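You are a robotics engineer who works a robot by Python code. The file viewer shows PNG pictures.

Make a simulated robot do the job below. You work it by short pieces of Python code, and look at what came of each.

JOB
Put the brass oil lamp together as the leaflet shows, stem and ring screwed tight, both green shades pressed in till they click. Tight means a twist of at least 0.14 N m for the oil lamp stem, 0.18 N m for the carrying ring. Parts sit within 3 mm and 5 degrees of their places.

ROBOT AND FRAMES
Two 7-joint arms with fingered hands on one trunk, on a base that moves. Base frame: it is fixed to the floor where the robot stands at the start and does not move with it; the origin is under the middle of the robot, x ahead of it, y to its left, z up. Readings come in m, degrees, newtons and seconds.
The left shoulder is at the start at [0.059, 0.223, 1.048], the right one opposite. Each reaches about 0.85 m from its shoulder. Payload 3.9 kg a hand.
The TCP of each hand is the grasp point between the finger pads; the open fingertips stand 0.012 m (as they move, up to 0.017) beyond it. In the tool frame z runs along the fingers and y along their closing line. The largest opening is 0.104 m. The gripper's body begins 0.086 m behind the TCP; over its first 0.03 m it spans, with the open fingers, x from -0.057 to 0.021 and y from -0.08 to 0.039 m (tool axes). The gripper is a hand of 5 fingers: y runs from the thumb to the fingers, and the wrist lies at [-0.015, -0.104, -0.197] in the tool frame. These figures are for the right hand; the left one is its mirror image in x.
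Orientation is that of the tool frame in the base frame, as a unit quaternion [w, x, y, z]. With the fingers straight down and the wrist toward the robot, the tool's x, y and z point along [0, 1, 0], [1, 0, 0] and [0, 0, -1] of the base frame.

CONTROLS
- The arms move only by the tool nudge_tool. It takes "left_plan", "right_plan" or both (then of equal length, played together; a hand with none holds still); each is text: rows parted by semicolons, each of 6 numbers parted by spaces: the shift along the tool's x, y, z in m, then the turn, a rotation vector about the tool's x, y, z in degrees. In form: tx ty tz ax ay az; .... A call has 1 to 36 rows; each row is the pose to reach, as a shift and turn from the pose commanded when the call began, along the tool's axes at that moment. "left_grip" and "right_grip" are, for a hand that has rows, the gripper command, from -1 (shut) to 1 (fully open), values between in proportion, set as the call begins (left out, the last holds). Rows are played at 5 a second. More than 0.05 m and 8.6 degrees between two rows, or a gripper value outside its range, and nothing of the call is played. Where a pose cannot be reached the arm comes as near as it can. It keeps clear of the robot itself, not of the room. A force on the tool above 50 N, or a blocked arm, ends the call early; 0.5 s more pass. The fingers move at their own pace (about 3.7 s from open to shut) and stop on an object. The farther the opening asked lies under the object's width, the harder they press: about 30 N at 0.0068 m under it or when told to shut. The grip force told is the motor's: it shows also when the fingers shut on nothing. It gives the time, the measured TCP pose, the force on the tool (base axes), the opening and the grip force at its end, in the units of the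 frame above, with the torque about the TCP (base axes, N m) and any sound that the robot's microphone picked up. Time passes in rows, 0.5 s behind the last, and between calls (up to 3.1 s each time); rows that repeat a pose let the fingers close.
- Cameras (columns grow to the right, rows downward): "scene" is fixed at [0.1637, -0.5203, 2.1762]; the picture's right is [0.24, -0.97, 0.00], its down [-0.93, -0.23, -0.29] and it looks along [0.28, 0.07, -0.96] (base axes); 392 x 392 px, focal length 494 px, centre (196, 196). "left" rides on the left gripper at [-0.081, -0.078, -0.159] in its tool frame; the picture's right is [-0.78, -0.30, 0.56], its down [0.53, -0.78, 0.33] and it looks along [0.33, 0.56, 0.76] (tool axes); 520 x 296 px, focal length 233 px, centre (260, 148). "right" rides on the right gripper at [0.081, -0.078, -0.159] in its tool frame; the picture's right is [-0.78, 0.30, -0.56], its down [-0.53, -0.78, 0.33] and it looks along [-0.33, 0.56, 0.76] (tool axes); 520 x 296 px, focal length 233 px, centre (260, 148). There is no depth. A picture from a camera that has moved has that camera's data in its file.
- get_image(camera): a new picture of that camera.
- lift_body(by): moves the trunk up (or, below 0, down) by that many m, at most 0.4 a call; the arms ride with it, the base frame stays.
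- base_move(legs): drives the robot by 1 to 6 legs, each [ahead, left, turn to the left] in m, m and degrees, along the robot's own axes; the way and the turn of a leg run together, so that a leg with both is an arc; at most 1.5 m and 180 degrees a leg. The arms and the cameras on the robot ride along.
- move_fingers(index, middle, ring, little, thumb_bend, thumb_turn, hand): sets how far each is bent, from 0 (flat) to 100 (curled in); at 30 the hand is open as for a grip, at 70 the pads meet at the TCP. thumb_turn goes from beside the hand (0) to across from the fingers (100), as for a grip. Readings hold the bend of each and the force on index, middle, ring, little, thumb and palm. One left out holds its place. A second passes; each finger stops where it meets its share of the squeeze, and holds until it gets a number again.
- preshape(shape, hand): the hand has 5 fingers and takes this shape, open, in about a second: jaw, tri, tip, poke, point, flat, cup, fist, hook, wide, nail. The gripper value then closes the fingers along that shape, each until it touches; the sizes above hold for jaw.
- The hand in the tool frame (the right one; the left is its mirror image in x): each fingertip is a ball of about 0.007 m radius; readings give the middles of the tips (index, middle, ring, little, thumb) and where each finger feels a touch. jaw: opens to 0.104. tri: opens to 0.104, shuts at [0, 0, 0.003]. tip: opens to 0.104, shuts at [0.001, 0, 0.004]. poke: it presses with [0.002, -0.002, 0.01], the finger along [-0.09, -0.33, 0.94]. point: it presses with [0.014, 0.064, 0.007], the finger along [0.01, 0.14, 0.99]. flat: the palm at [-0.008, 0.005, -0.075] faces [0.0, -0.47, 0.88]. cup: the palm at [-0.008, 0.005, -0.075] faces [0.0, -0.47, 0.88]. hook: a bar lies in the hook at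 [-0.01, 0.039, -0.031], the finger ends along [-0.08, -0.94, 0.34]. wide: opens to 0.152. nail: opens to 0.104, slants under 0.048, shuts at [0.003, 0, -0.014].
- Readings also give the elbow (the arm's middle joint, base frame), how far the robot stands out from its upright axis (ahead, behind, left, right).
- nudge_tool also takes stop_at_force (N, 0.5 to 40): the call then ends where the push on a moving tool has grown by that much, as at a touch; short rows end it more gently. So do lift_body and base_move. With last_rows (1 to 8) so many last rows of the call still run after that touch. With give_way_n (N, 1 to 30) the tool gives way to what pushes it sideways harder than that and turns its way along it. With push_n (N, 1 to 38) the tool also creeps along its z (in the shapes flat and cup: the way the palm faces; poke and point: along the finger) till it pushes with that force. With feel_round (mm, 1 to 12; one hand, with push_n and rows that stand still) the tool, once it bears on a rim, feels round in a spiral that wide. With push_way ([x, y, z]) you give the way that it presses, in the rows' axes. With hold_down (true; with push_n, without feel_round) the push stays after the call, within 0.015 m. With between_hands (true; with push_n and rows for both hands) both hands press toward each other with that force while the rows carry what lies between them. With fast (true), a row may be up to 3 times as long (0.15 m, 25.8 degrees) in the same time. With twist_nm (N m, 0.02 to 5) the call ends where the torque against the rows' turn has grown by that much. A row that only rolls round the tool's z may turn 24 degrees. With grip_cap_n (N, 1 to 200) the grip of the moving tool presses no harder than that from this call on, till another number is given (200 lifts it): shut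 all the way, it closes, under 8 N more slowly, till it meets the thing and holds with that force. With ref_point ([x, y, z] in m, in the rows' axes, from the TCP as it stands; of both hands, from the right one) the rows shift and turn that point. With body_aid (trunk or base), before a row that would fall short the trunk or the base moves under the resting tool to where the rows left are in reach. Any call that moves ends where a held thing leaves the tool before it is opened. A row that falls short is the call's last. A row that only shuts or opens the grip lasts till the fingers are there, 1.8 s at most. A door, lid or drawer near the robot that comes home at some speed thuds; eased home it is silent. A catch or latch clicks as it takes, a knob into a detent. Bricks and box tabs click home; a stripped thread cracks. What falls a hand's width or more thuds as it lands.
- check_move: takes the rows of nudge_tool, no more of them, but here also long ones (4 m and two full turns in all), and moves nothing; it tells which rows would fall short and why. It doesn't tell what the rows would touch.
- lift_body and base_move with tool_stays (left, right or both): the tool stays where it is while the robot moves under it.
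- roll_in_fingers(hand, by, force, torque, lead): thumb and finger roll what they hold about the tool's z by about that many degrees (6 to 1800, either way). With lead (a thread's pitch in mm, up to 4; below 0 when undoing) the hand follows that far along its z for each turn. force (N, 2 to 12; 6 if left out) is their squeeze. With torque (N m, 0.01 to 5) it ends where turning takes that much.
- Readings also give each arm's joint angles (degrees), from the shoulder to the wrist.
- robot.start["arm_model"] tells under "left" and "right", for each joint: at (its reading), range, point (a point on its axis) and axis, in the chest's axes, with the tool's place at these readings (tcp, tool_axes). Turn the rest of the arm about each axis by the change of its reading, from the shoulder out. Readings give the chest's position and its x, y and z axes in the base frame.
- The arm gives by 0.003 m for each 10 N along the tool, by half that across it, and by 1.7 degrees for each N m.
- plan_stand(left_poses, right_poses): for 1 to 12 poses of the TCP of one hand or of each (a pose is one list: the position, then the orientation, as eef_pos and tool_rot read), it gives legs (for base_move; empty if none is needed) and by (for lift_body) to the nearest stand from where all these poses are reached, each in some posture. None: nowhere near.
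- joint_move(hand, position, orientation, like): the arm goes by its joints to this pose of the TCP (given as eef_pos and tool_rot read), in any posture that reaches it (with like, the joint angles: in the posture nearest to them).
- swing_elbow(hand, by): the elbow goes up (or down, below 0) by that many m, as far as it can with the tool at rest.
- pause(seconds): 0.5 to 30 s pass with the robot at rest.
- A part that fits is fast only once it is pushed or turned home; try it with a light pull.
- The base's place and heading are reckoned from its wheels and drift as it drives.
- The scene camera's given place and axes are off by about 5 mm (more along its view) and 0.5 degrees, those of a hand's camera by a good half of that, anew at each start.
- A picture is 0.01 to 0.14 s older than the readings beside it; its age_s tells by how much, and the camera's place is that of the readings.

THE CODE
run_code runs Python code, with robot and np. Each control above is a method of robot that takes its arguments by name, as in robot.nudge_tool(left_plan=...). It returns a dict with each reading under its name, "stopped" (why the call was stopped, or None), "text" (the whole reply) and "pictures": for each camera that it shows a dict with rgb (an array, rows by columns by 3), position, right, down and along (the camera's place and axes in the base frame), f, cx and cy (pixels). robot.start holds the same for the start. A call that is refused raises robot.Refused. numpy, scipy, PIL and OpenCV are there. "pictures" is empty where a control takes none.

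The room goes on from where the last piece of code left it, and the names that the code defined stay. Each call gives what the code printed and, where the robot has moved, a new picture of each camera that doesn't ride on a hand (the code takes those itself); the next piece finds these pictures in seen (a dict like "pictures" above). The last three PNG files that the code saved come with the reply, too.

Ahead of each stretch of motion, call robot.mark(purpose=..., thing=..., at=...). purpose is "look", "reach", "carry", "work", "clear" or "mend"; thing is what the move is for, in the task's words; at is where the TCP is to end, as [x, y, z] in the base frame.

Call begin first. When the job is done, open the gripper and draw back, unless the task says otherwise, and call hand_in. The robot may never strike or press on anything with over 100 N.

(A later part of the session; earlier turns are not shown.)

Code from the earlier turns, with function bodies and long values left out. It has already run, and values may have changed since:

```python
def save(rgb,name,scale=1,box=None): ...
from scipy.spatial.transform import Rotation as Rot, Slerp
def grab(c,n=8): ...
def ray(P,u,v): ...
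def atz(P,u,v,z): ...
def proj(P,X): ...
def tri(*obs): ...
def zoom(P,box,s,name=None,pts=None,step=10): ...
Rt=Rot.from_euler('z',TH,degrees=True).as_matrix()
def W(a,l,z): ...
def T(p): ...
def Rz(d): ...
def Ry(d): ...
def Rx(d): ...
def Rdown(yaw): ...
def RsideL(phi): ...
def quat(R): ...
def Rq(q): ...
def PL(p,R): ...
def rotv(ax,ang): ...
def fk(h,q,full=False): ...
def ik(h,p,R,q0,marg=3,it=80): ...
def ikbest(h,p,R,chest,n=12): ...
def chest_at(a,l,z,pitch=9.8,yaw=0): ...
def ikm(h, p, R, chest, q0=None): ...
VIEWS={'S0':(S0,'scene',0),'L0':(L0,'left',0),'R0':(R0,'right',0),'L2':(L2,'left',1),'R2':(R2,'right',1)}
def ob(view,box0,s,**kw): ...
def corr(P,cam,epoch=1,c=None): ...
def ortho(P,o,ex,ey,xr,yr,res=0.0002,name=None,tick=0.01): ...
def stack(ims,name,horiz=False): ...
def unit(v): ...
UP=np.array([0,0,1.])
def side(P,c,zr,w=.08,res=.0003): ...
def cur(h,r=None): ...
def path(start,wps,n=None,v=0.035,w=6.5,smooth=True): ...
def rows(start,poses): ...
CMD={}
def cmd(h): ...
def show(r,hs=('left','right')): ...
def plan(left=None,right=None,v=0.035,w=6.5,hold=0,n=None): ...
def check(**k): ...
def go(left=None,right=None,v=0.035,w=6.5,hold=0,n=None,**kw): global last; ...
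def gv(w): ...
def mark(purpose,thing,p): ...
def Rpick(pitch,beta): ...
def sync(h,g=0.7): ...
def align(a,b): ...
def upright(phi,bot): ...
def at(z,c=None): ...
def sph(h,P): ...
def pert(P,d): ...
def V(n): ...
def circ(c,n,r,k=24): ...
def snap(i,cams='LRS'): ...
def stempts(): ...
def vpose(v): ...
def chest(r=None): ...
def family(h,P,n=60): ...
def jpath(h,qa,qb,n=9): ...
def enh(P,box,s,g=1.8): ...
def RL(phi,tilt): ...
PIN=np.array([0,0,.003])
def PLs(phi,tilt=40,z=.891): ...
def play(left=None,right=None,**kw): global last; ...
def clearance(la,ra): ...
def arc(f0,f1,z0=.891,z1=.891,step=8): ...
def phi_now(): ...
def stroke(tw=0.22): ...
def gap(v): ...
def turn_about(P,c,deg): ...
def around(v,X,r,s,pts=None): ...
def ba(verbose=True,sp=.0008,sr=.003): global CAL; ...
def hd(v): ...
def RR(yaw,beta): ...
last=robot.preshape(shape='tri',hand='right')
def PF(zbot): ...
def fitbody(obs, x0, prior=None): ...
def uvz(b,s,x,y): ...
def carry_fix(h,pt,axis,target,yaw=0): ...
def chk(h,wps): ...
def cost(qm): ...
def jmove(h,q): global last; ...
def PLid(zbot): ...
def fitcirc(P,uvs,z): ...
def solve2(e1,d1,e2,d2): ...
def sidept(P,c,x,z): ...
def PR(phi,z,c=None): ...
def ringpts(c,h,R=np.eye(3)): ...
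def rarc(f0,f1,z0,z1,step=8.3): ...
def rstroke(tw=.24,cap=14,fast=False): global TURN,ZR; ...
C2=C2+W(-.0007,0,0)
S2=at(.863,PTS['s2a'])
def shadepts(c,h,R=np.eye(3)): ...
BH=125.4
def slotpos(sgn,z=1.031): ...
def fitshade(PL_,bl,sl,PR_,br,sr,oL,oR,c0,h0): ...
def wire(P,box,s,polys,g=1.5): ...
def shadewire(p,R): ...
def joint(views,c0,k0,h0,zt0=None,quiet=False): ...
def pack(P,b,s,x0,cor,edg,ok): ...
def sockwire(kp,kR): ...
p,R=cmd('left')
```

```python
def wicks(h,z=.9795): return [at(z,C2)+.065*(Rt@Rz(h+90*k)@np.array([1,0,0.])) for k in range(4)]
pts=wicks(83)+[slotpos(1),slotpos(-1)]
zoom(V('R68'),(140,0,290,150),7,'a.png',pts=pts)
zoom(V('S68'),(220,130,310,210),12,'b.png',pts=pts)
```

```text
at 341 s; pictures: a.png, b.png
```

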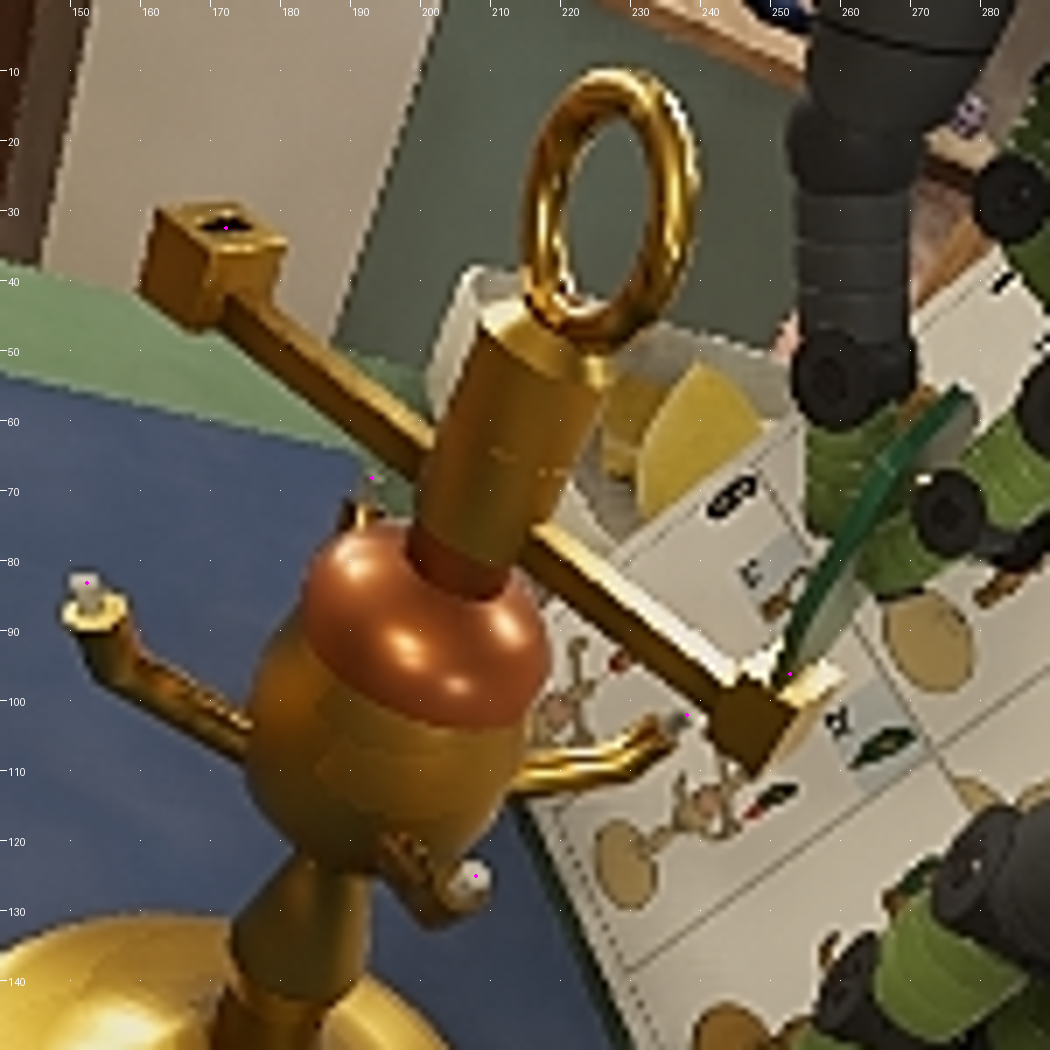

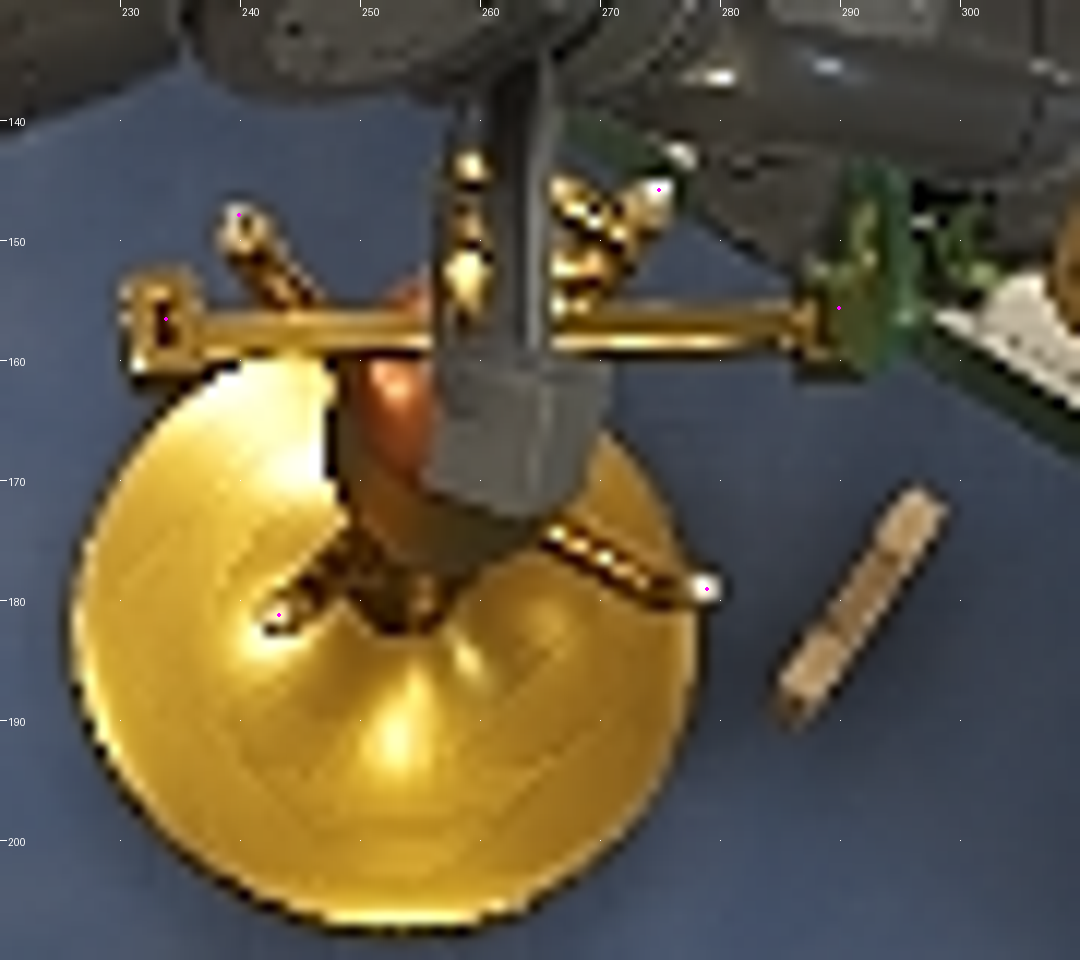

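```python
P0=cmd('left')
P1=turn_about((P0[0]-UP*.0018,P0[1]),C2,.3)
mark('work','green shade',P1[0])
play(left=path(P0,[P1],n=2)+[P1]*2)
print(last['left_mean force'],last['left_torque'],last['left_finger forces'])
```

```text
t 342.1 stopped: None chest [ 0.1743 -0.3975  1.2075]
   left_mean force : [1.05, 1.32, 1.29]
   left_touch : [[-0.0091, 0.0009, 0.0027], [0.0089, 0.0026, 0.0032], None, None, [-0.001, -0.0016, 0.0029]]
   right_mean force : [0.07, -0.3, 0.02]
   left joints allow a turn about the tool's z of : [30.0, -110.0]
   heard : pop
left [ 0.8448 -0.3809  1.0706] F [0.2 1.4 1.6] M [ 0.04  0.01 -0.03] w 0.0 gf 24.1 [10.7, 11.7, 0.0, 0.1, 23.3, 0.0] q [96.4, 19.1, -90.8, 60.6, 99.7, -49.4, -10.3]
    off cmd mm [-2.  -0.7  2.7] deg [-0.1 -0.1  0.3]
[1.05, 1.32, 1.29] [0.04, 0.0, -0.03] [10.7, 11.7, 0.0, 0.1, 23.3, 0.0]
at 342 s; pictures: scene
```

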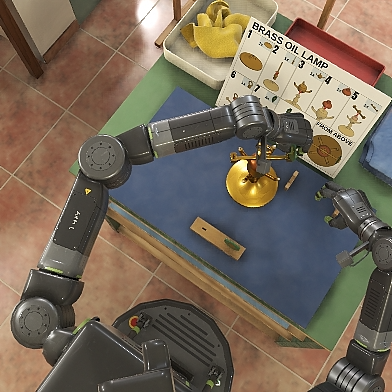

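```python
print(last['text'])
snap(69,'LRS')
stack([zoom(V('R68'),(220,40,300,120),7),zoom(V('R69'),(220,40,300,120),7)],'a.png',True)
stack([enh(V('L68'),(220,150,320,230),6),enh(V('L69'),(220,150,320,230),6)],'b.png',True)
zoom(V('R69'),(110,0,300,200),5,'c.png',pts=pts)
```

```text
t: 342.1
left_eef_pos: [0.6545, -0.6561, 1.0706]
left_tool_rot: [0.059, 0.983, 0.17, 0.022]
left_contact_force: [0.7, 1.2, 1.6]
left_mean force: [1.05, 1.32, 1.29]
left_torque: [0.04, 0.0, -0.03]
left_gripper_width: 0.0
left_grasp_force: 24.1
left_shape: tri
left_bend: [70.0, 70.0, 100.0, 100.0, 70.0, 100.0]
left_finger forces: [10.7, 11.7, 0.0, 0.1, 23.3, 0.0]
left_fingertips: [[-0.011, 0.0054, 0.0036], [0.0088, 0.0076, 0.0027], [0.0246, -0.0038, -0.0654], [0.0364, -0.0047, -0.0715], [-0.001, -0.0071, 0.0029]]
left_touch: [[-0.0091, 0.0009, 0.0027], [0.0089, 0.0026, 0.0032], -, -, [-0.001, -0.0016, 0.0029]]
left_joint angles: [96.4, 19.1, -90.8, 60.6, 99.7, -49.4, -10.3]
left_elbow: [0.4612, -0.272, 1.2374]
right_eef_pos: [0.5391, -0.7606, 1.0393]
right_tool_rot: [-0.001, 0.472, 0.863, 0.178]
right_contact_force: [-0.1, -0.1, -0.3]
right_mean force: [0.07, -0.3, 0.02]
right_torque: [0.02, -0.03, -0.03]
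right_gripper_width: 0.0424
right_grasp_force: 0.1
right_shape: tri
right_bend: [54.0, 54.0, 95.0, 96.0, 54.0, 100.0]
right_finger forces: [0.0, 0.0, 0.0, 0.0, 0.0, 0.1]
right_fingertips: [[0.0087, 0.0288, 0.0044], [-0.0086, 0.0285, 0.0044], [-0.0252, -0.0066, -0.0547], [-0.0362, -0.0083, -0.0618], [0.0006, -0.0297, 0.0034]]
right_joint angles: [56.1, 28.0, -29.2, 81.1, 79.1, -73.4, -22.2]
right_elbow: [0.1599, -0.8822, 1.0541]
left joints allow a turn about the tool's z of: [30.0, -110.0]
trunk travel left (down, up): [-0.322, 0.069]
robot x, y, heading: [0.0425, -0.4406, -21.2]
stands out: [0.701, 0.353, 0.379, 0.445]
chest position: [0.0218, -0.4335, 1.2075]
chest axes: [[0.9321, -0.3616, -0.0211], [0.3617, 0.9323, 0.0002], [0.0196, -0.0078, 0.9998]]
heard: pop
at 342 s; pictures: a.png, b.png, c.png
```

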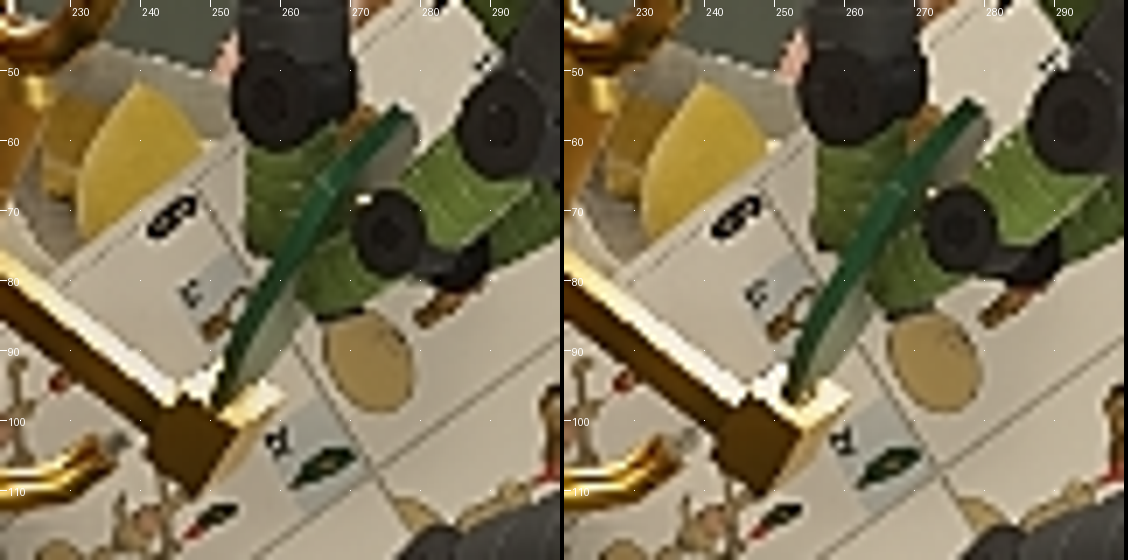

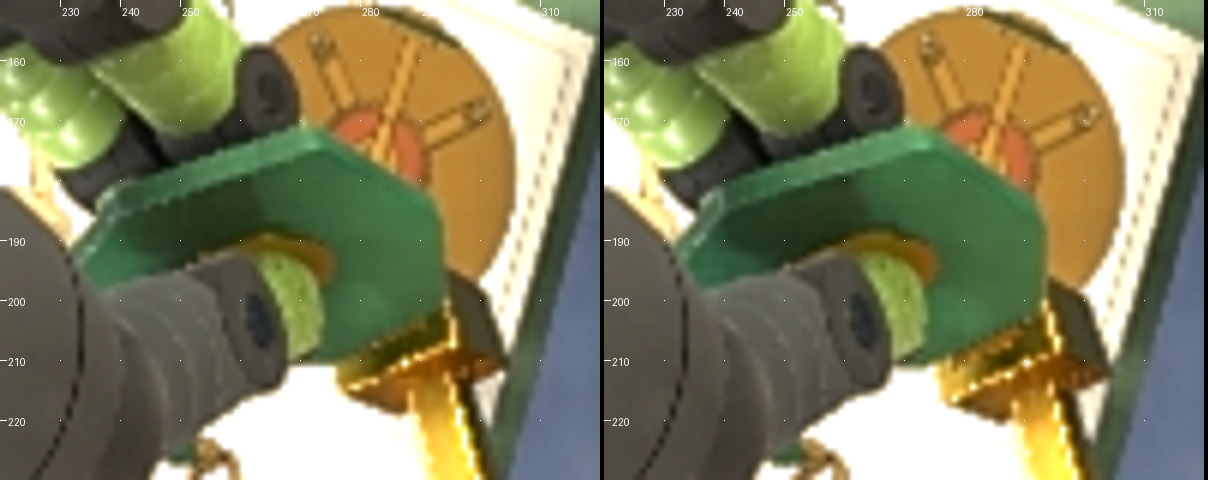

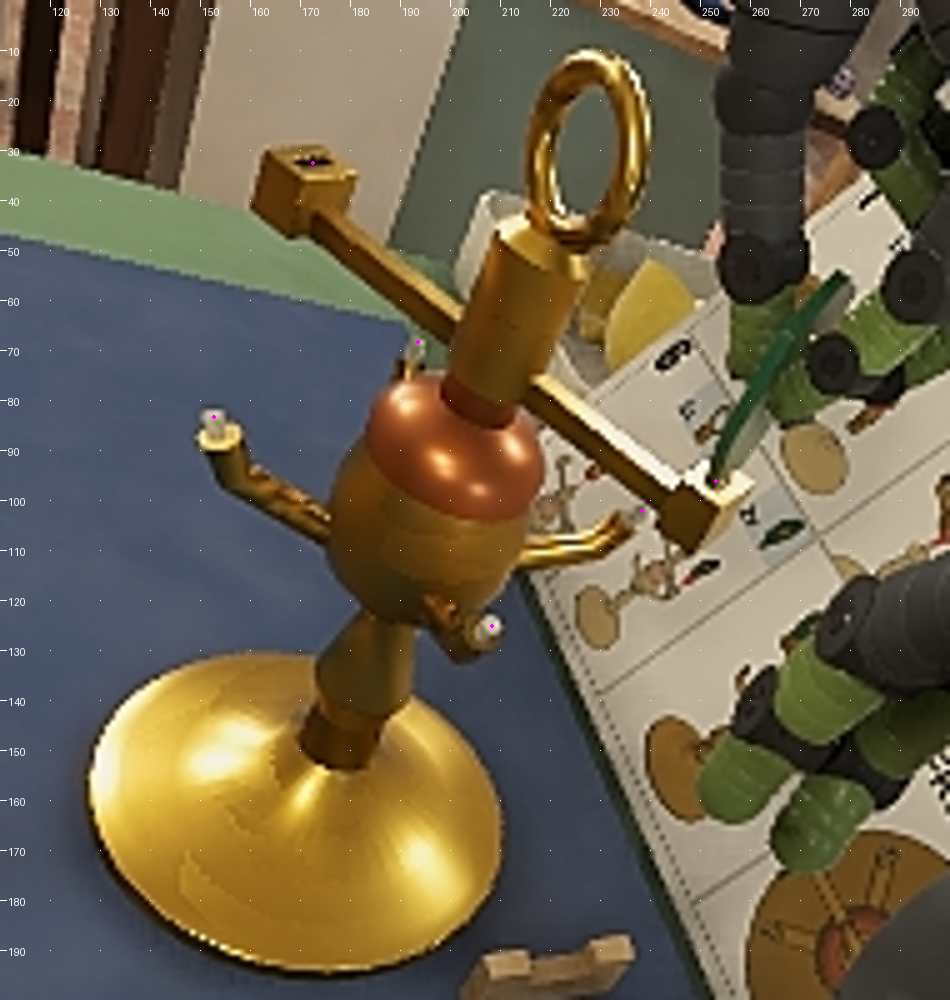

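```python
CMD.pop('left',None)
P0=cur('left');sh=np.array([.0003,.0004,0])
zs=[.002,.005,.007,.007,.006,.004,.002,.001,0,-.001,-.0018,-.0025,-.003,-.0035,-.004]
mark('mend','green shade',P0[0]+sh-UP*.003)
play(left=[(P0[0]+sh+UP*z,P0[1]) for z in zs],stop_at_force=7)
print(last.get('heard'))
```

```text
t 345.3 stopped: None chest [ 0.1765 -0.3993  1.2081]
   left_touch : [[-0.0063, 0.0013, 0.0027], [0.0091, 0.0027, 0.0027], None, None, [0.0009, -0.0027, 0.0033]]
   left joints allow a turn about the tool's z of : [30.0, -110.0]
   heard : snap
left [ 0.8444 -0.3826  1.0692] F [-0.2 -0.1  3.4] M [ 0.01 -0.02 -0.07] w 0.0 gf 23.7 [10.7, 12.8, 0.0, 0.0, 22.8, 0.0] q [96.0, 19.0, -90.3, 60.3, 99.5, -49.7, -10.7]
    off cmd mm [-0.6 -2.1  2.6] deg [ 0.1  0.1 -0.4]
snap
at 345 s; pictures: scene
```

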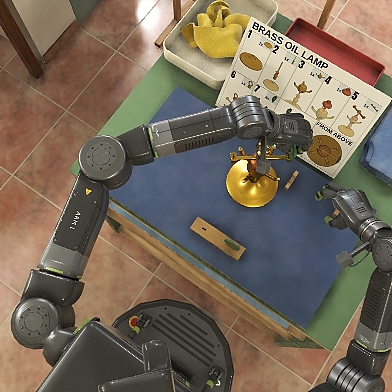

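```python
snap(70,'LR')
P0=cur('left');CMD['left']=P0
mark('work','green shade',P0[0]+UP*.0018)
play(left=[(P0[0]+UP*z,P0[1]) for z in (.001,.0018,.0018,.0018)])
snap(71,'LR')
stack([zoom(V(k),(230,50,290,115),6) for k in('R68','R70','R71')],'a.png',True)
stack([enh(V(k),(250,165,310,225),6) for k in('L68','L70','L71')],'b.png',True)
```

```text
t 346.2 stopped: None chest [ 0.1763 -0.3991  1.2081]
   left_mean force : [-0.9, -0.15, 2.79]
   left_touch : [[-0.0059, 0.001, 0.003], [0.0101, 0.003, 0.0026], None, None, [0.0013, -0.0012, 0.0026]]
   right_mean force : [-0.06, -0.05, 0.24]
   left joints allow a turn about the tool's z of : [30.0, -110.0]
left [ 0.8445 -0.3828  1.0693] F [-0.9 -0.2  2.1] M [ 0.01  0.   -0.06] w 0.0003 gf 23.9 [10.9, 12.3, 0.0, 0.1, 23.6, 0.0] q [95.9, 18.9, -90.3, 60.0, 99.6, -49.8, -10.9]
    off cmd mm [ 0.1 -0.2 -1.7] deg [0.  0.2 0.1]
at 346 s; pictures: scene, a.png, b.png
```

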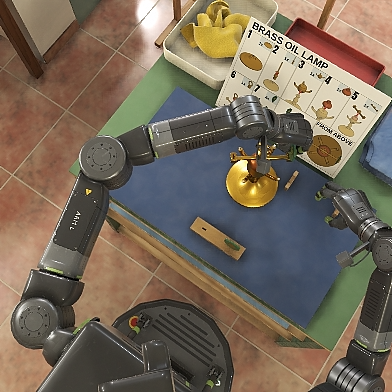

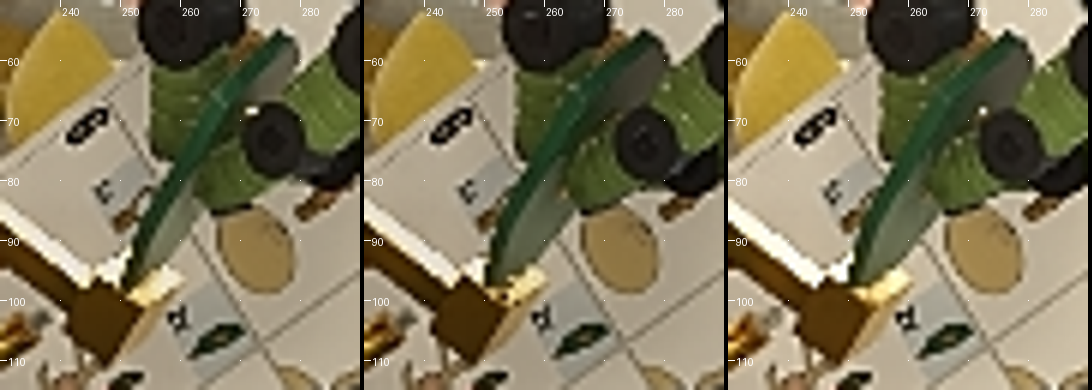

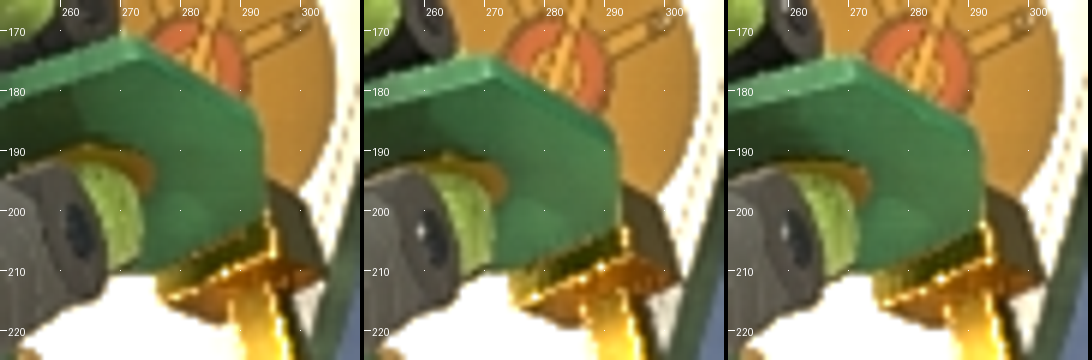

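```python
Ri=Rt@Rz(35.4);pi_=slotpos(-1)+UP*.034
pl=shadewire(pi_,Ri)+sockwire(slotpos(-1),Ri)
stack([wire(V(k),(235,48,290,115),10,pl) for k in('R68','R71')],'a.png',True)
stack([wire(V(k),(225,165,310,225),8,pl) for k in('L68','L71')],'b.png',True)
print([k for k in VIEWS if k[1:] in('63','64','65','66','67')])
```

```text
['L63', 'R63', 'L64', 'R64', 'L65', 'R65', 'L66', 'R66', 'L67', 'R67', 'S67']
at 346 s; pictures: a.png, b.png
```

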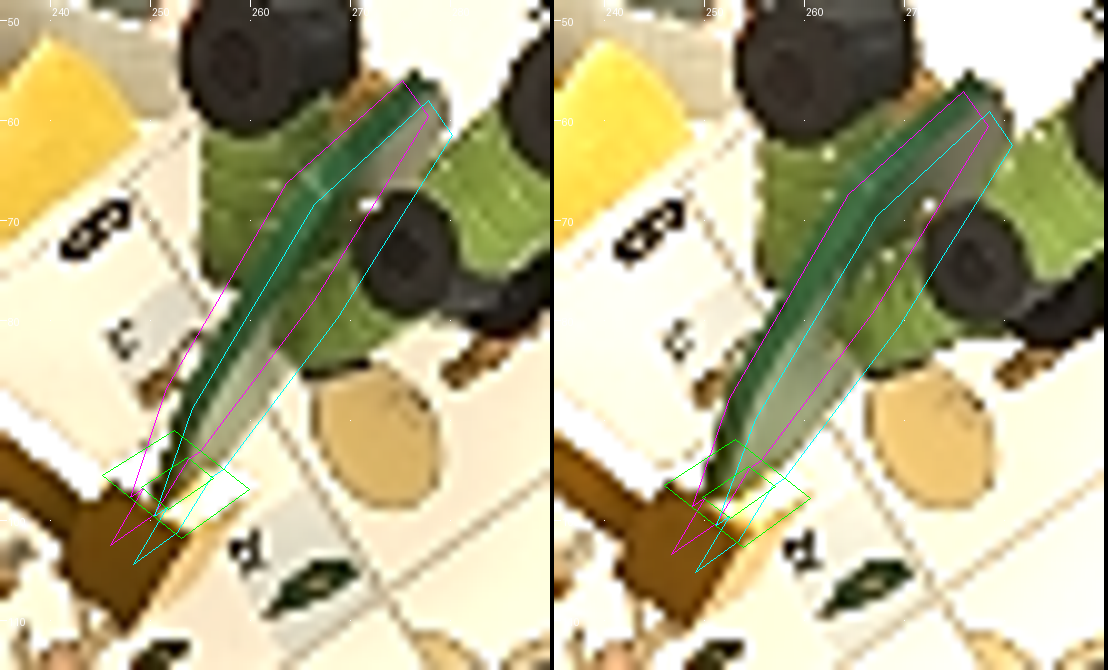

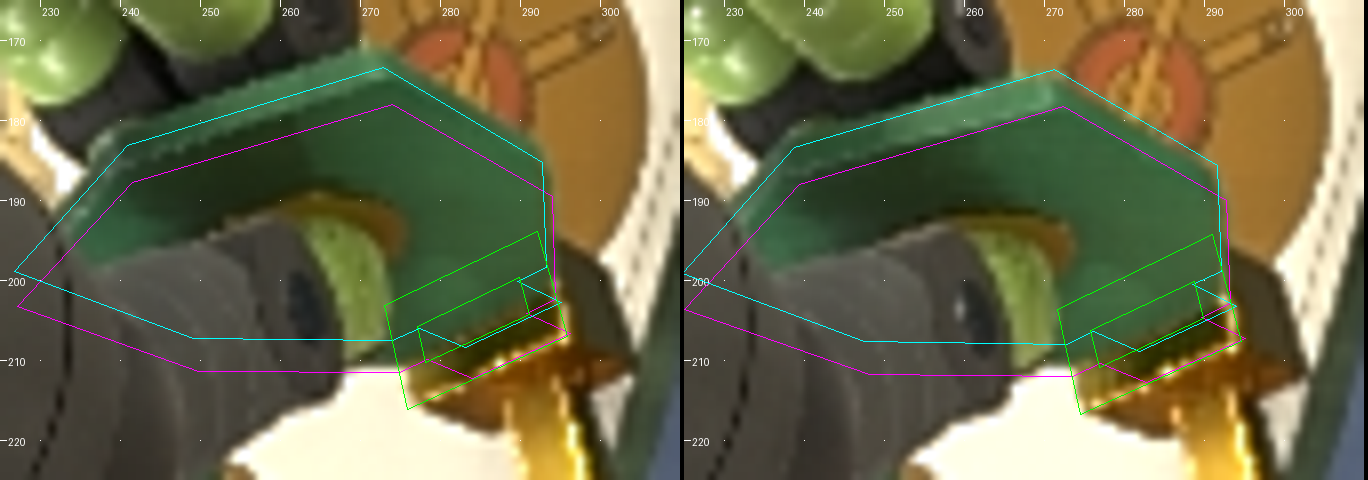

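```python
def feel(h='left',n=6):
    global last
    rs=[robot.get_image(camera='left') for _ in range(n)]
    ks=[k for k in rs[-1] if k!='text' and k!='pictures']
    if h+'_contact_force' in rs[-1]:
        print('t',rs[-1].get('t'),'F',T(np.mean([r[h+'_contact_force'] for r in rs],0)),'M',T(np.mean([r[h+'_torque'] for r in rs],0)),[r.get('heard') for r in rs if r.get('heard')])
    else: print(ks,rs[-1]['text'])
feel()
```

```text
['stopped', 'taken'] taken
at 346 s; pictures: none, as the robot has not moved
```

```python
def lightpull(h='left',yaw=0,first=.0009,step=.0005,goal=-1.2):
    for i in range(5):
        P0=cur(h);CMD[h]=P0
        P1=(P0[0]+UP*(first if i==0 else step),Rz(yaw if i==0 else 0)@P0[1])
        play(**{h:path(P0,[P1],n=2)+[P1]*2},quiet=True)
        F=T(np.array(last[h+'_mean force']));print(last['t'],F,T(np.array(last[h+'_torque'])),last.get('heard'),T(cur(h)[0]))
        if last.get('heard') or last['stopped']: return False
        if F[2]<goal: return True
    return False
mark('work','green shade',cur('left')[0]+UP*.001)
ok=lightpull(yaw=-3)
if ok:
    P0=cur('left');CMD['left']=P0
    mark('clear','green shade',P0[0])
    play(left=[(P0[0]-UP*.0005,P0[1])]*5,left_grip=gv(.026))
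snap(72,'LR')
stack([wire(V('R72'),(235,48,290,115),8,pl),wire(V('L72'),(225,160,310,227),8,pl)],'a.png',True)
```

```text
347.4 [0.182 0.957 1.99 ] [-0.0071  0.0187  0.02  ] None [ 0.8455 -0.3807  1.0685]
348.3 [1.2834 0.9582 0.31  ] [-0.0187 -0.0071 -0.03  ] None [ 0.8454 -0.3807  1.0685]
349.2 [ 0.2711  1.4829 -1.34  ] [ 0.0165 -0.0151  0.01  ] None [ 0.8454 -0.3807  1.0686]
t 351.4 stopped: None chest [ 0.1754 -0.3991  1.2074]
   left_mean force : [-0.02, 0.15, 0.1]
   right_mean force : [0.13, 0.09, -0.02]
   left joints allow a turn about the tool's z of : [30.0, -120.0]
left [ 0.8464 -0.3816  1.0698] F [-0.4  0.   0.6] M [-0.02 -0.01  0.  ] w 0.0269 gf 0.0 [0.1, 0.0, 0.0, 0.1, 0.0, 0.1] q [95.2, 18.2, -88.4, 57.6, 102.0, -51.8, -16.6]
    off cmd mm [ 1.  -0.9  1.7] deg [-0.1  0.1 -0.1]
at 351 s; pictures: scene, a.png
```

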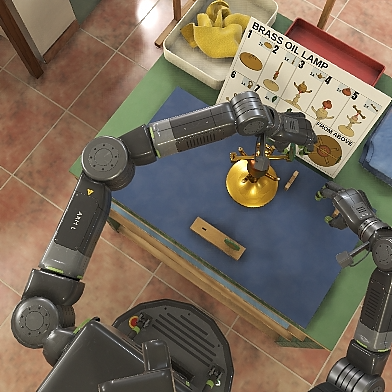

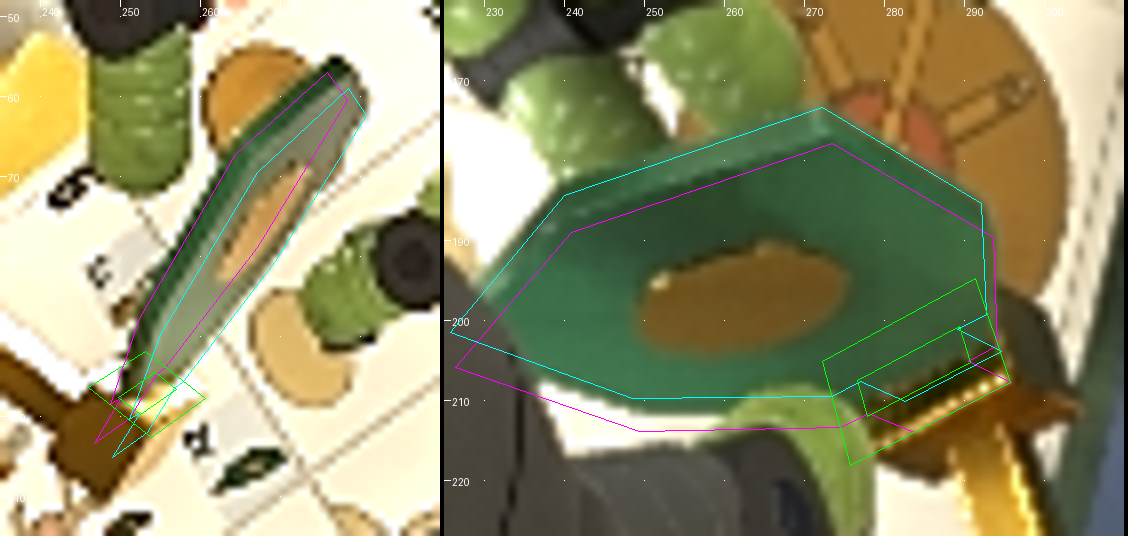

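```python
P0=cur('left');CMD['left']=P0
Rg=Rdown(-.4);G=(S2-Rg@PIN,Rg)
Rm=Slerp([0,1],Rot.from_matrix([P0[1],Rg]))([.25,.8]).as_matrix()
wps=[(P0[0]+UP*.05,P0[1]),(W(.825,-.383,1.145),P0[1]),(W(.75,-.385,1.14),Rm[0]),(W(.635,-.38,1.05),Rm[1]),(G[0]+UP*.11,Rg),(G[0]+UP*.055,Rg)]
pp=path(P0,wps,v=.03)
print(len(pp),chk('left',pp));print(clearance(pp,[cur('right')]))
print(np.array([T(p) for p,R in pp]))
snap(72,'S')
stack([around('R72',S2,35,8,pts=shadepts(S2,89.6)),around('S72',S2,20,14,pts=shadepts(S2,89.6))],'a.png',True)
```

```text
16 every row is in reach
[0.044 0.053 0.058 0.055 0.052 0.052 0.056 0.061 0.072 0.087 0.104 0.119 0.121 0.125 0.135 0.143]
[[ 0.8464 -0.3816  1.0844]
 [ 0.8427 -0.3819  1.1122]
 [ 0.8289 -0.3826  1.133 ]
 [ 0.8051 -0.3835  1.1416]
 [ 0.7771 -0.3842  1.1415]
 [ 0.7497 -0.3845  1.135 ]
 [ 0.7253 -0.3839  1.1207]
 [ 0.7024 -0.3829  1.1027]
 [ 0.6794 -0.3819  1.0848]
 [ 0.6567 -0.3809  1.0666]
 [ 0.6376 -0.3799  1.046 ]
 [ 0.6251 -0.3788  1.0206]
 [ 0.6167 -0.3778  0.9928]
 [ 0.6115 -0.3771  0.9645]
 [ 0.6101 -0.377   0.9392]
 [ 0.6101 -0.377   0.921 ]]
R72 (-12, 146); S72 (211, 224);
at 351 s; pictures: scene, a.png
```

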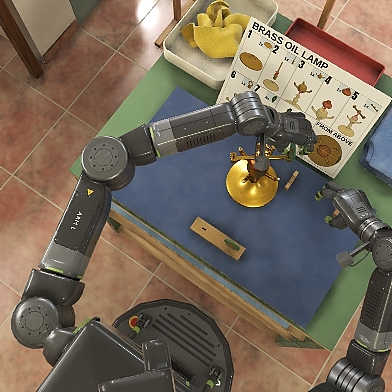

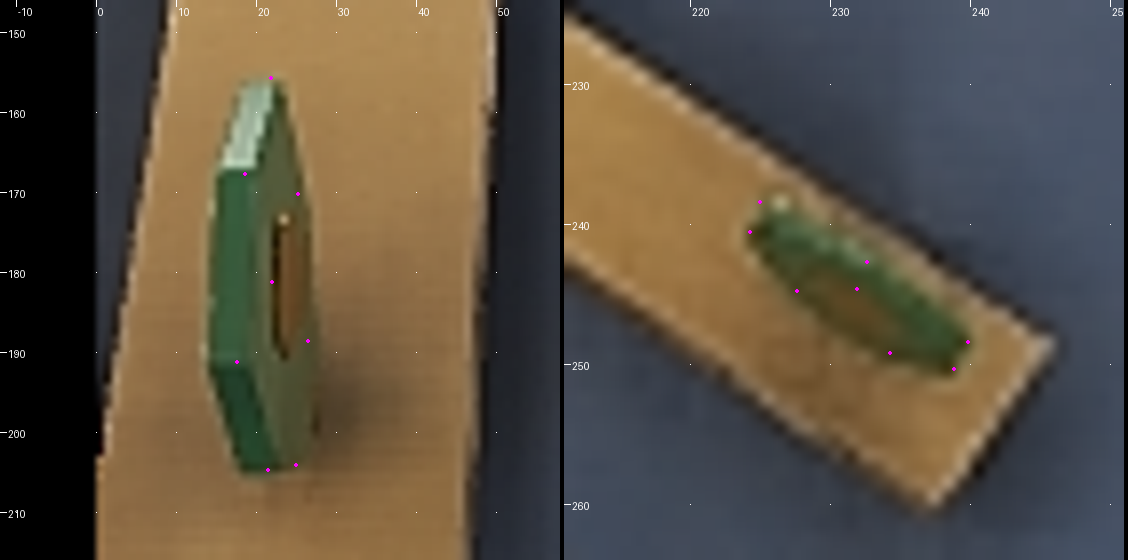

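```python
mark('reach','second green shade',G[0])
play(left=pp)
snap(73,'LR')
stack([around('R73',S2,35,8,pts=shadepts(S2,89.6)),around('L73',S2,35,8,pts=shadepts(S2,89.6))],'a.png',True)
zoom(V('R73'),(0,0,330,250),3,'b.png',step=50)
```

```text
t 355.0 stopped: None chest [ 0.1752 -0.399   1.2066]
   left joints allow a turn about the tool's z of : [60.0, -80.0]
left [ 0.6095 -0.3795  0.9196] F [-0.2  0.5 -0.5] M [ 0.02  0.01 -0.01] w 0.0269 gf 0.1 [0.1, 0.0, 0.0, 0.1, 0.0, 0.0] q [99.7, 19.1, -116.5, 119.2, 47.6, -75.6, 112.3]
    off cmd mm [-0.6 -2.5 -1.4] deg [-0.3  0.   0. ]
R73 (-12, 146); L73 (253, 170);
at 355 s; pictures: scene, a.png, b.png
```

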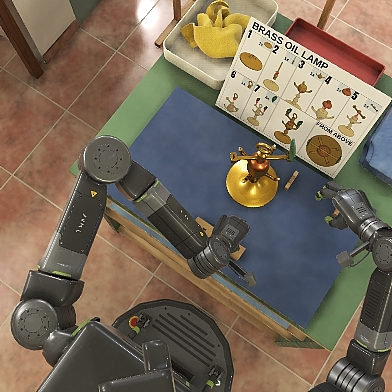

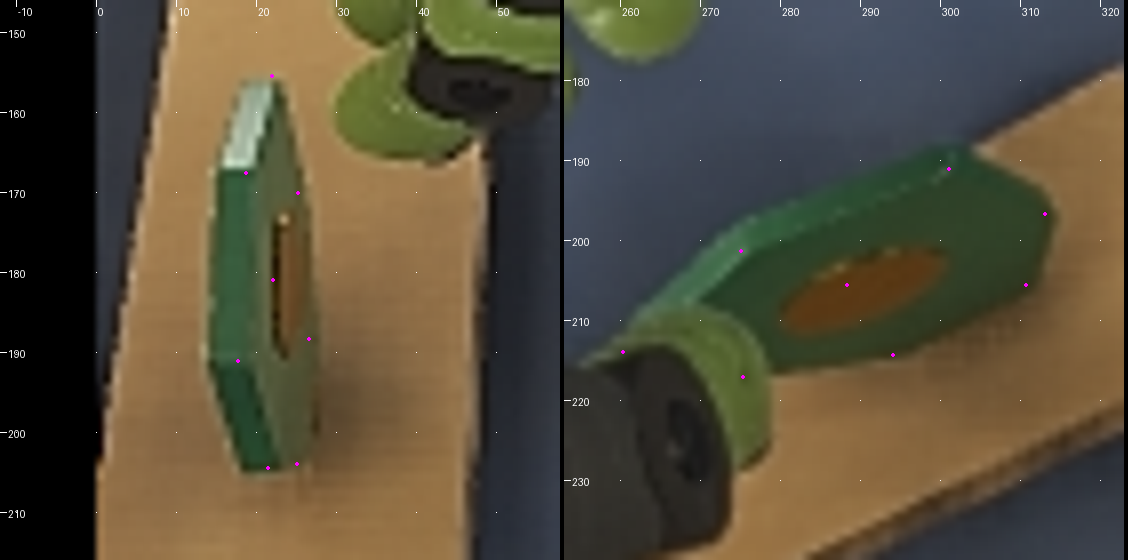

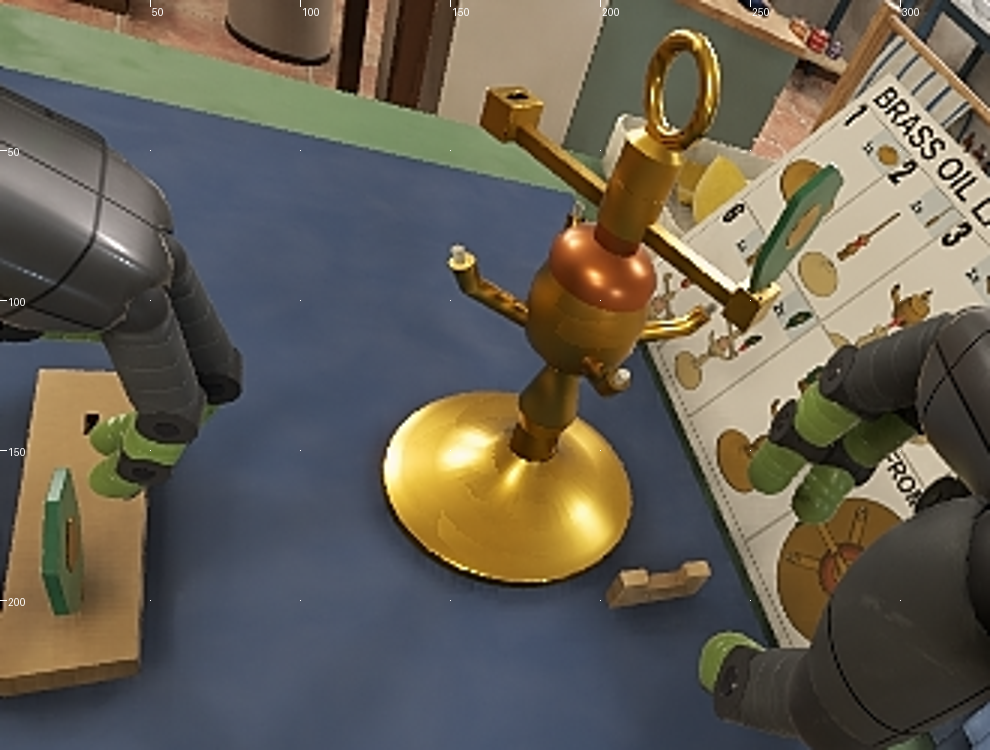

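```python
sync('left',.8)
Gd=(G[0]+W(0,.0003,0),Rg)
pp=path(cmd('left'),[Gd],v=.02)
c=chk('left',pp);print(c)
if c.startswith('every'):
    play(left=pp)
    sync('left',.5)
    play(left=[Gd]*7,left_grip=-1,grip_cap_n=24)
    print(last['left_fingertips'])
snap(74,'LR')
stack([around('R74',S2,35,8,pts=shadepts(S2,89.6)),wire(V('L74'),(220,160,310,230),8,shadewire(S2,Rt@Rz(89.6)))],'a.png',True)
```

```text
every row is in reach
t 356.2 stopped: None chest [ 0.1752 -0.3995  1.2089]
   left joints allow a turn about the tool's z of : [70.0, -90.0]
left [ 0.6097 -0.3756  0.8655] F [-0.2 -0.7  0.2] M [0.04 0.01 0.01] w 0.0269 gf 0.1 [0.0, 0.0, 0.1, 0.0, 0.0, 0.0] q [93.2, 17.6, -120.9, 115.5, 39.5, -73.9, 115.1]
    off cmd mm [-0.4  1.1 -0.5] deg [ 0.1 -0.2 -0.1]
t 358.1 stopped: None chest [ 0.1754 -0.3995  1.2089]
   left_mean force : [0.35, -0.24, 0.28]
   left_touch : [[-0.0053, 0.001, 0.0035], [0.005, 0.0016, 0.0029], None, None, [-0.0003, -0.0036, 0.0028]]
   right_mean force : [-0.09, -0.23, 0.04]
   left joints allow a turn about the tool's z of : [70.0, -90.0]
left [ 0.6111 -0.3761  0.8658] F [0.7 0.8 1.1] M [ 0.01 -0.04 -0.01] w 0.0001 gf 24.3 [16.1, 10.3, 0.1, 0.1, 22.1, 0.0] q [93.2, 17.6, -120.8, 115.5, 39.5, -74.0, 115.2]
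    off cmd mm [ 1.   0.5 -0.2] deg [ 0.1 -0.3 -0.1]
[[-0.0044, 0.0042, 0.0045], [0.0052, 0.005, 0.0023], [0.0247, -0.007, -0.0596], [0.0359, -0.0078, -0.0662], [0.0001, -0.0078, 0.0031]]
R74 (-13, 146);
at 358 s; pictures: scene, a.png
```

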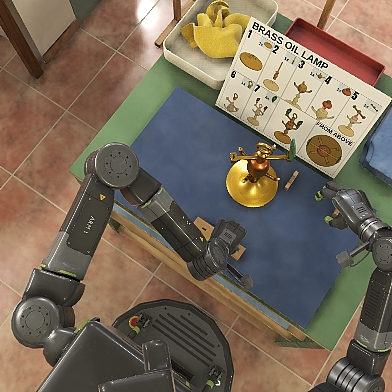

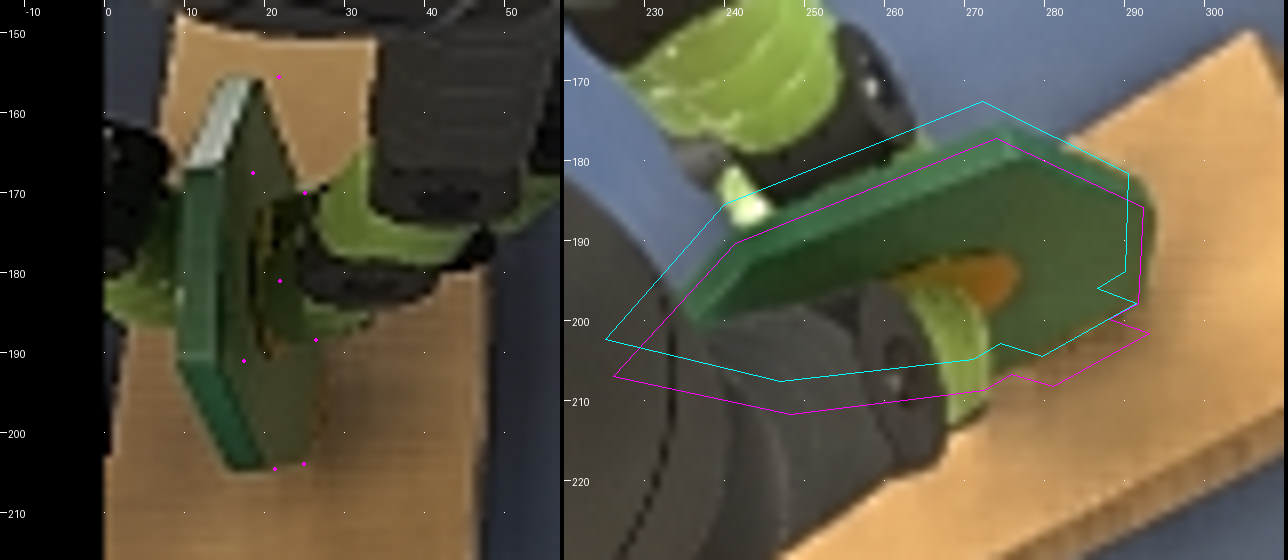

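```python
P0=cmd('left')
Rn=Rdown(BH-180);H=(slotpos(1,1.088)-Rn@PIN,Rn)
mark('carry','second green shade',H[0])
play(left=[(P0[0]+UP*z,P0[1]) for z in (.003,.008,.014,.021,.028)],stop_at_force=8)
snap(75,'LR')
stack([zoom(V('R75'),(0,110,90,250),4),enh(V('L75'),(220,150,330,230),7)],'a.png',True)
```

```text
t 360.7 stopped: None chest [ 0.1752 -0.3994  1.2089]
   left_touch : [[-0.0086, 0.0005, 0.0039], [0.0052, 0.0021, 0.0028], None, None, [-0.0001, -0.0032, 0.0028]]
   left joints allow a turn about the tool's z of : [70.0, -90.0]
left [ 0.6106 -0.3769  0.8932] F [-0.3  0.1 -0.8] M [ 0.02 -0.    0.02] w 0.0001 gf 24.1 [9.3, 13.1, 0.0, 0.0, 22.2, 0.0] q [96.1, 18.9, -118.2, 117.3, 43.6, -74.9, 113.0]
    off cmd mm [ 0.6 -0.3 -0.8] deg [-0.1  0.2  0. ]
at 361 s; pictures: scene, a.png
```

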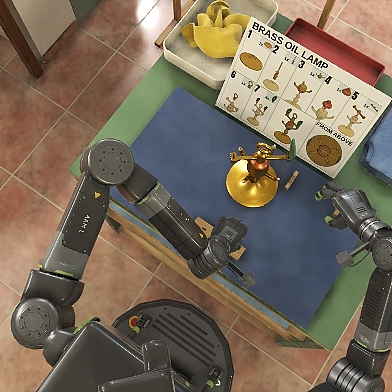

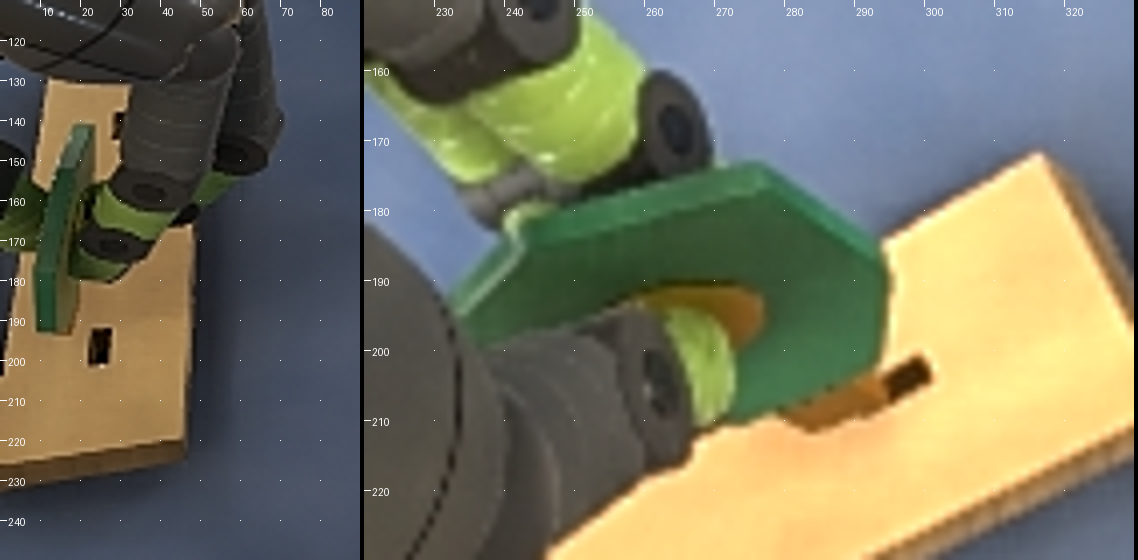

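```python
d=slotpos(-1)-slotpos(1);e=Rt@Rz(-78)@np.array([1,0,0.])
ring=lambda c,r:[c+r*(np.cos(t)*e+np.sin(t)*UP) for t in np.linspace(0,2*np.pi,37)]
wire(V('R72'),(200,0,380,160),6,[('magenta',ring(at(1.078,C2),.023)),('cyan',ring(at(1.078,C2)+d,.023))],g=1.1).save('a.png')
stack([enh(V(k),(220,160,310,225),6) for k in('L63','L75')],'b.png',True)
P0=cmd('left')
Rn=Rz(0)@np.array([[ 0.9447,0.3227,0.0582],[0.3273,-0.939,-0.1057],[0.0206,0.1189,-0.9927]]);Rn=Rot.from_matrix(Rn).as_matrix()
H=(slotpos(1,1.089)-Rn@PIN,Rn)
Rm=Slerp([0,1],Rot.from_matrix([P0[1],Rn]))([.1,.55,.9]).as_matrix()
wps=[(P0[0]+W(.003,.003,.06),Rm[0]),(W(.66,-.32,1.07),Rm[1]),(W(.735,-.268,1.11),Rm[2]),(H[0]+UP*.012,Rn),H]
pp=path(P0,wps,v=.028)
print(len(pp),chk('left',pp));print(clearance(pp,[cur('right')]))
```

```text
14 every row is in reach
[0.15  0.144 0.14  0.136 0.131 0.127 0.125 0.126 0.128 0.132 0.138 0.141 0.139 0.136]
at 361 s; pictures: scene, a.png, b.png
```

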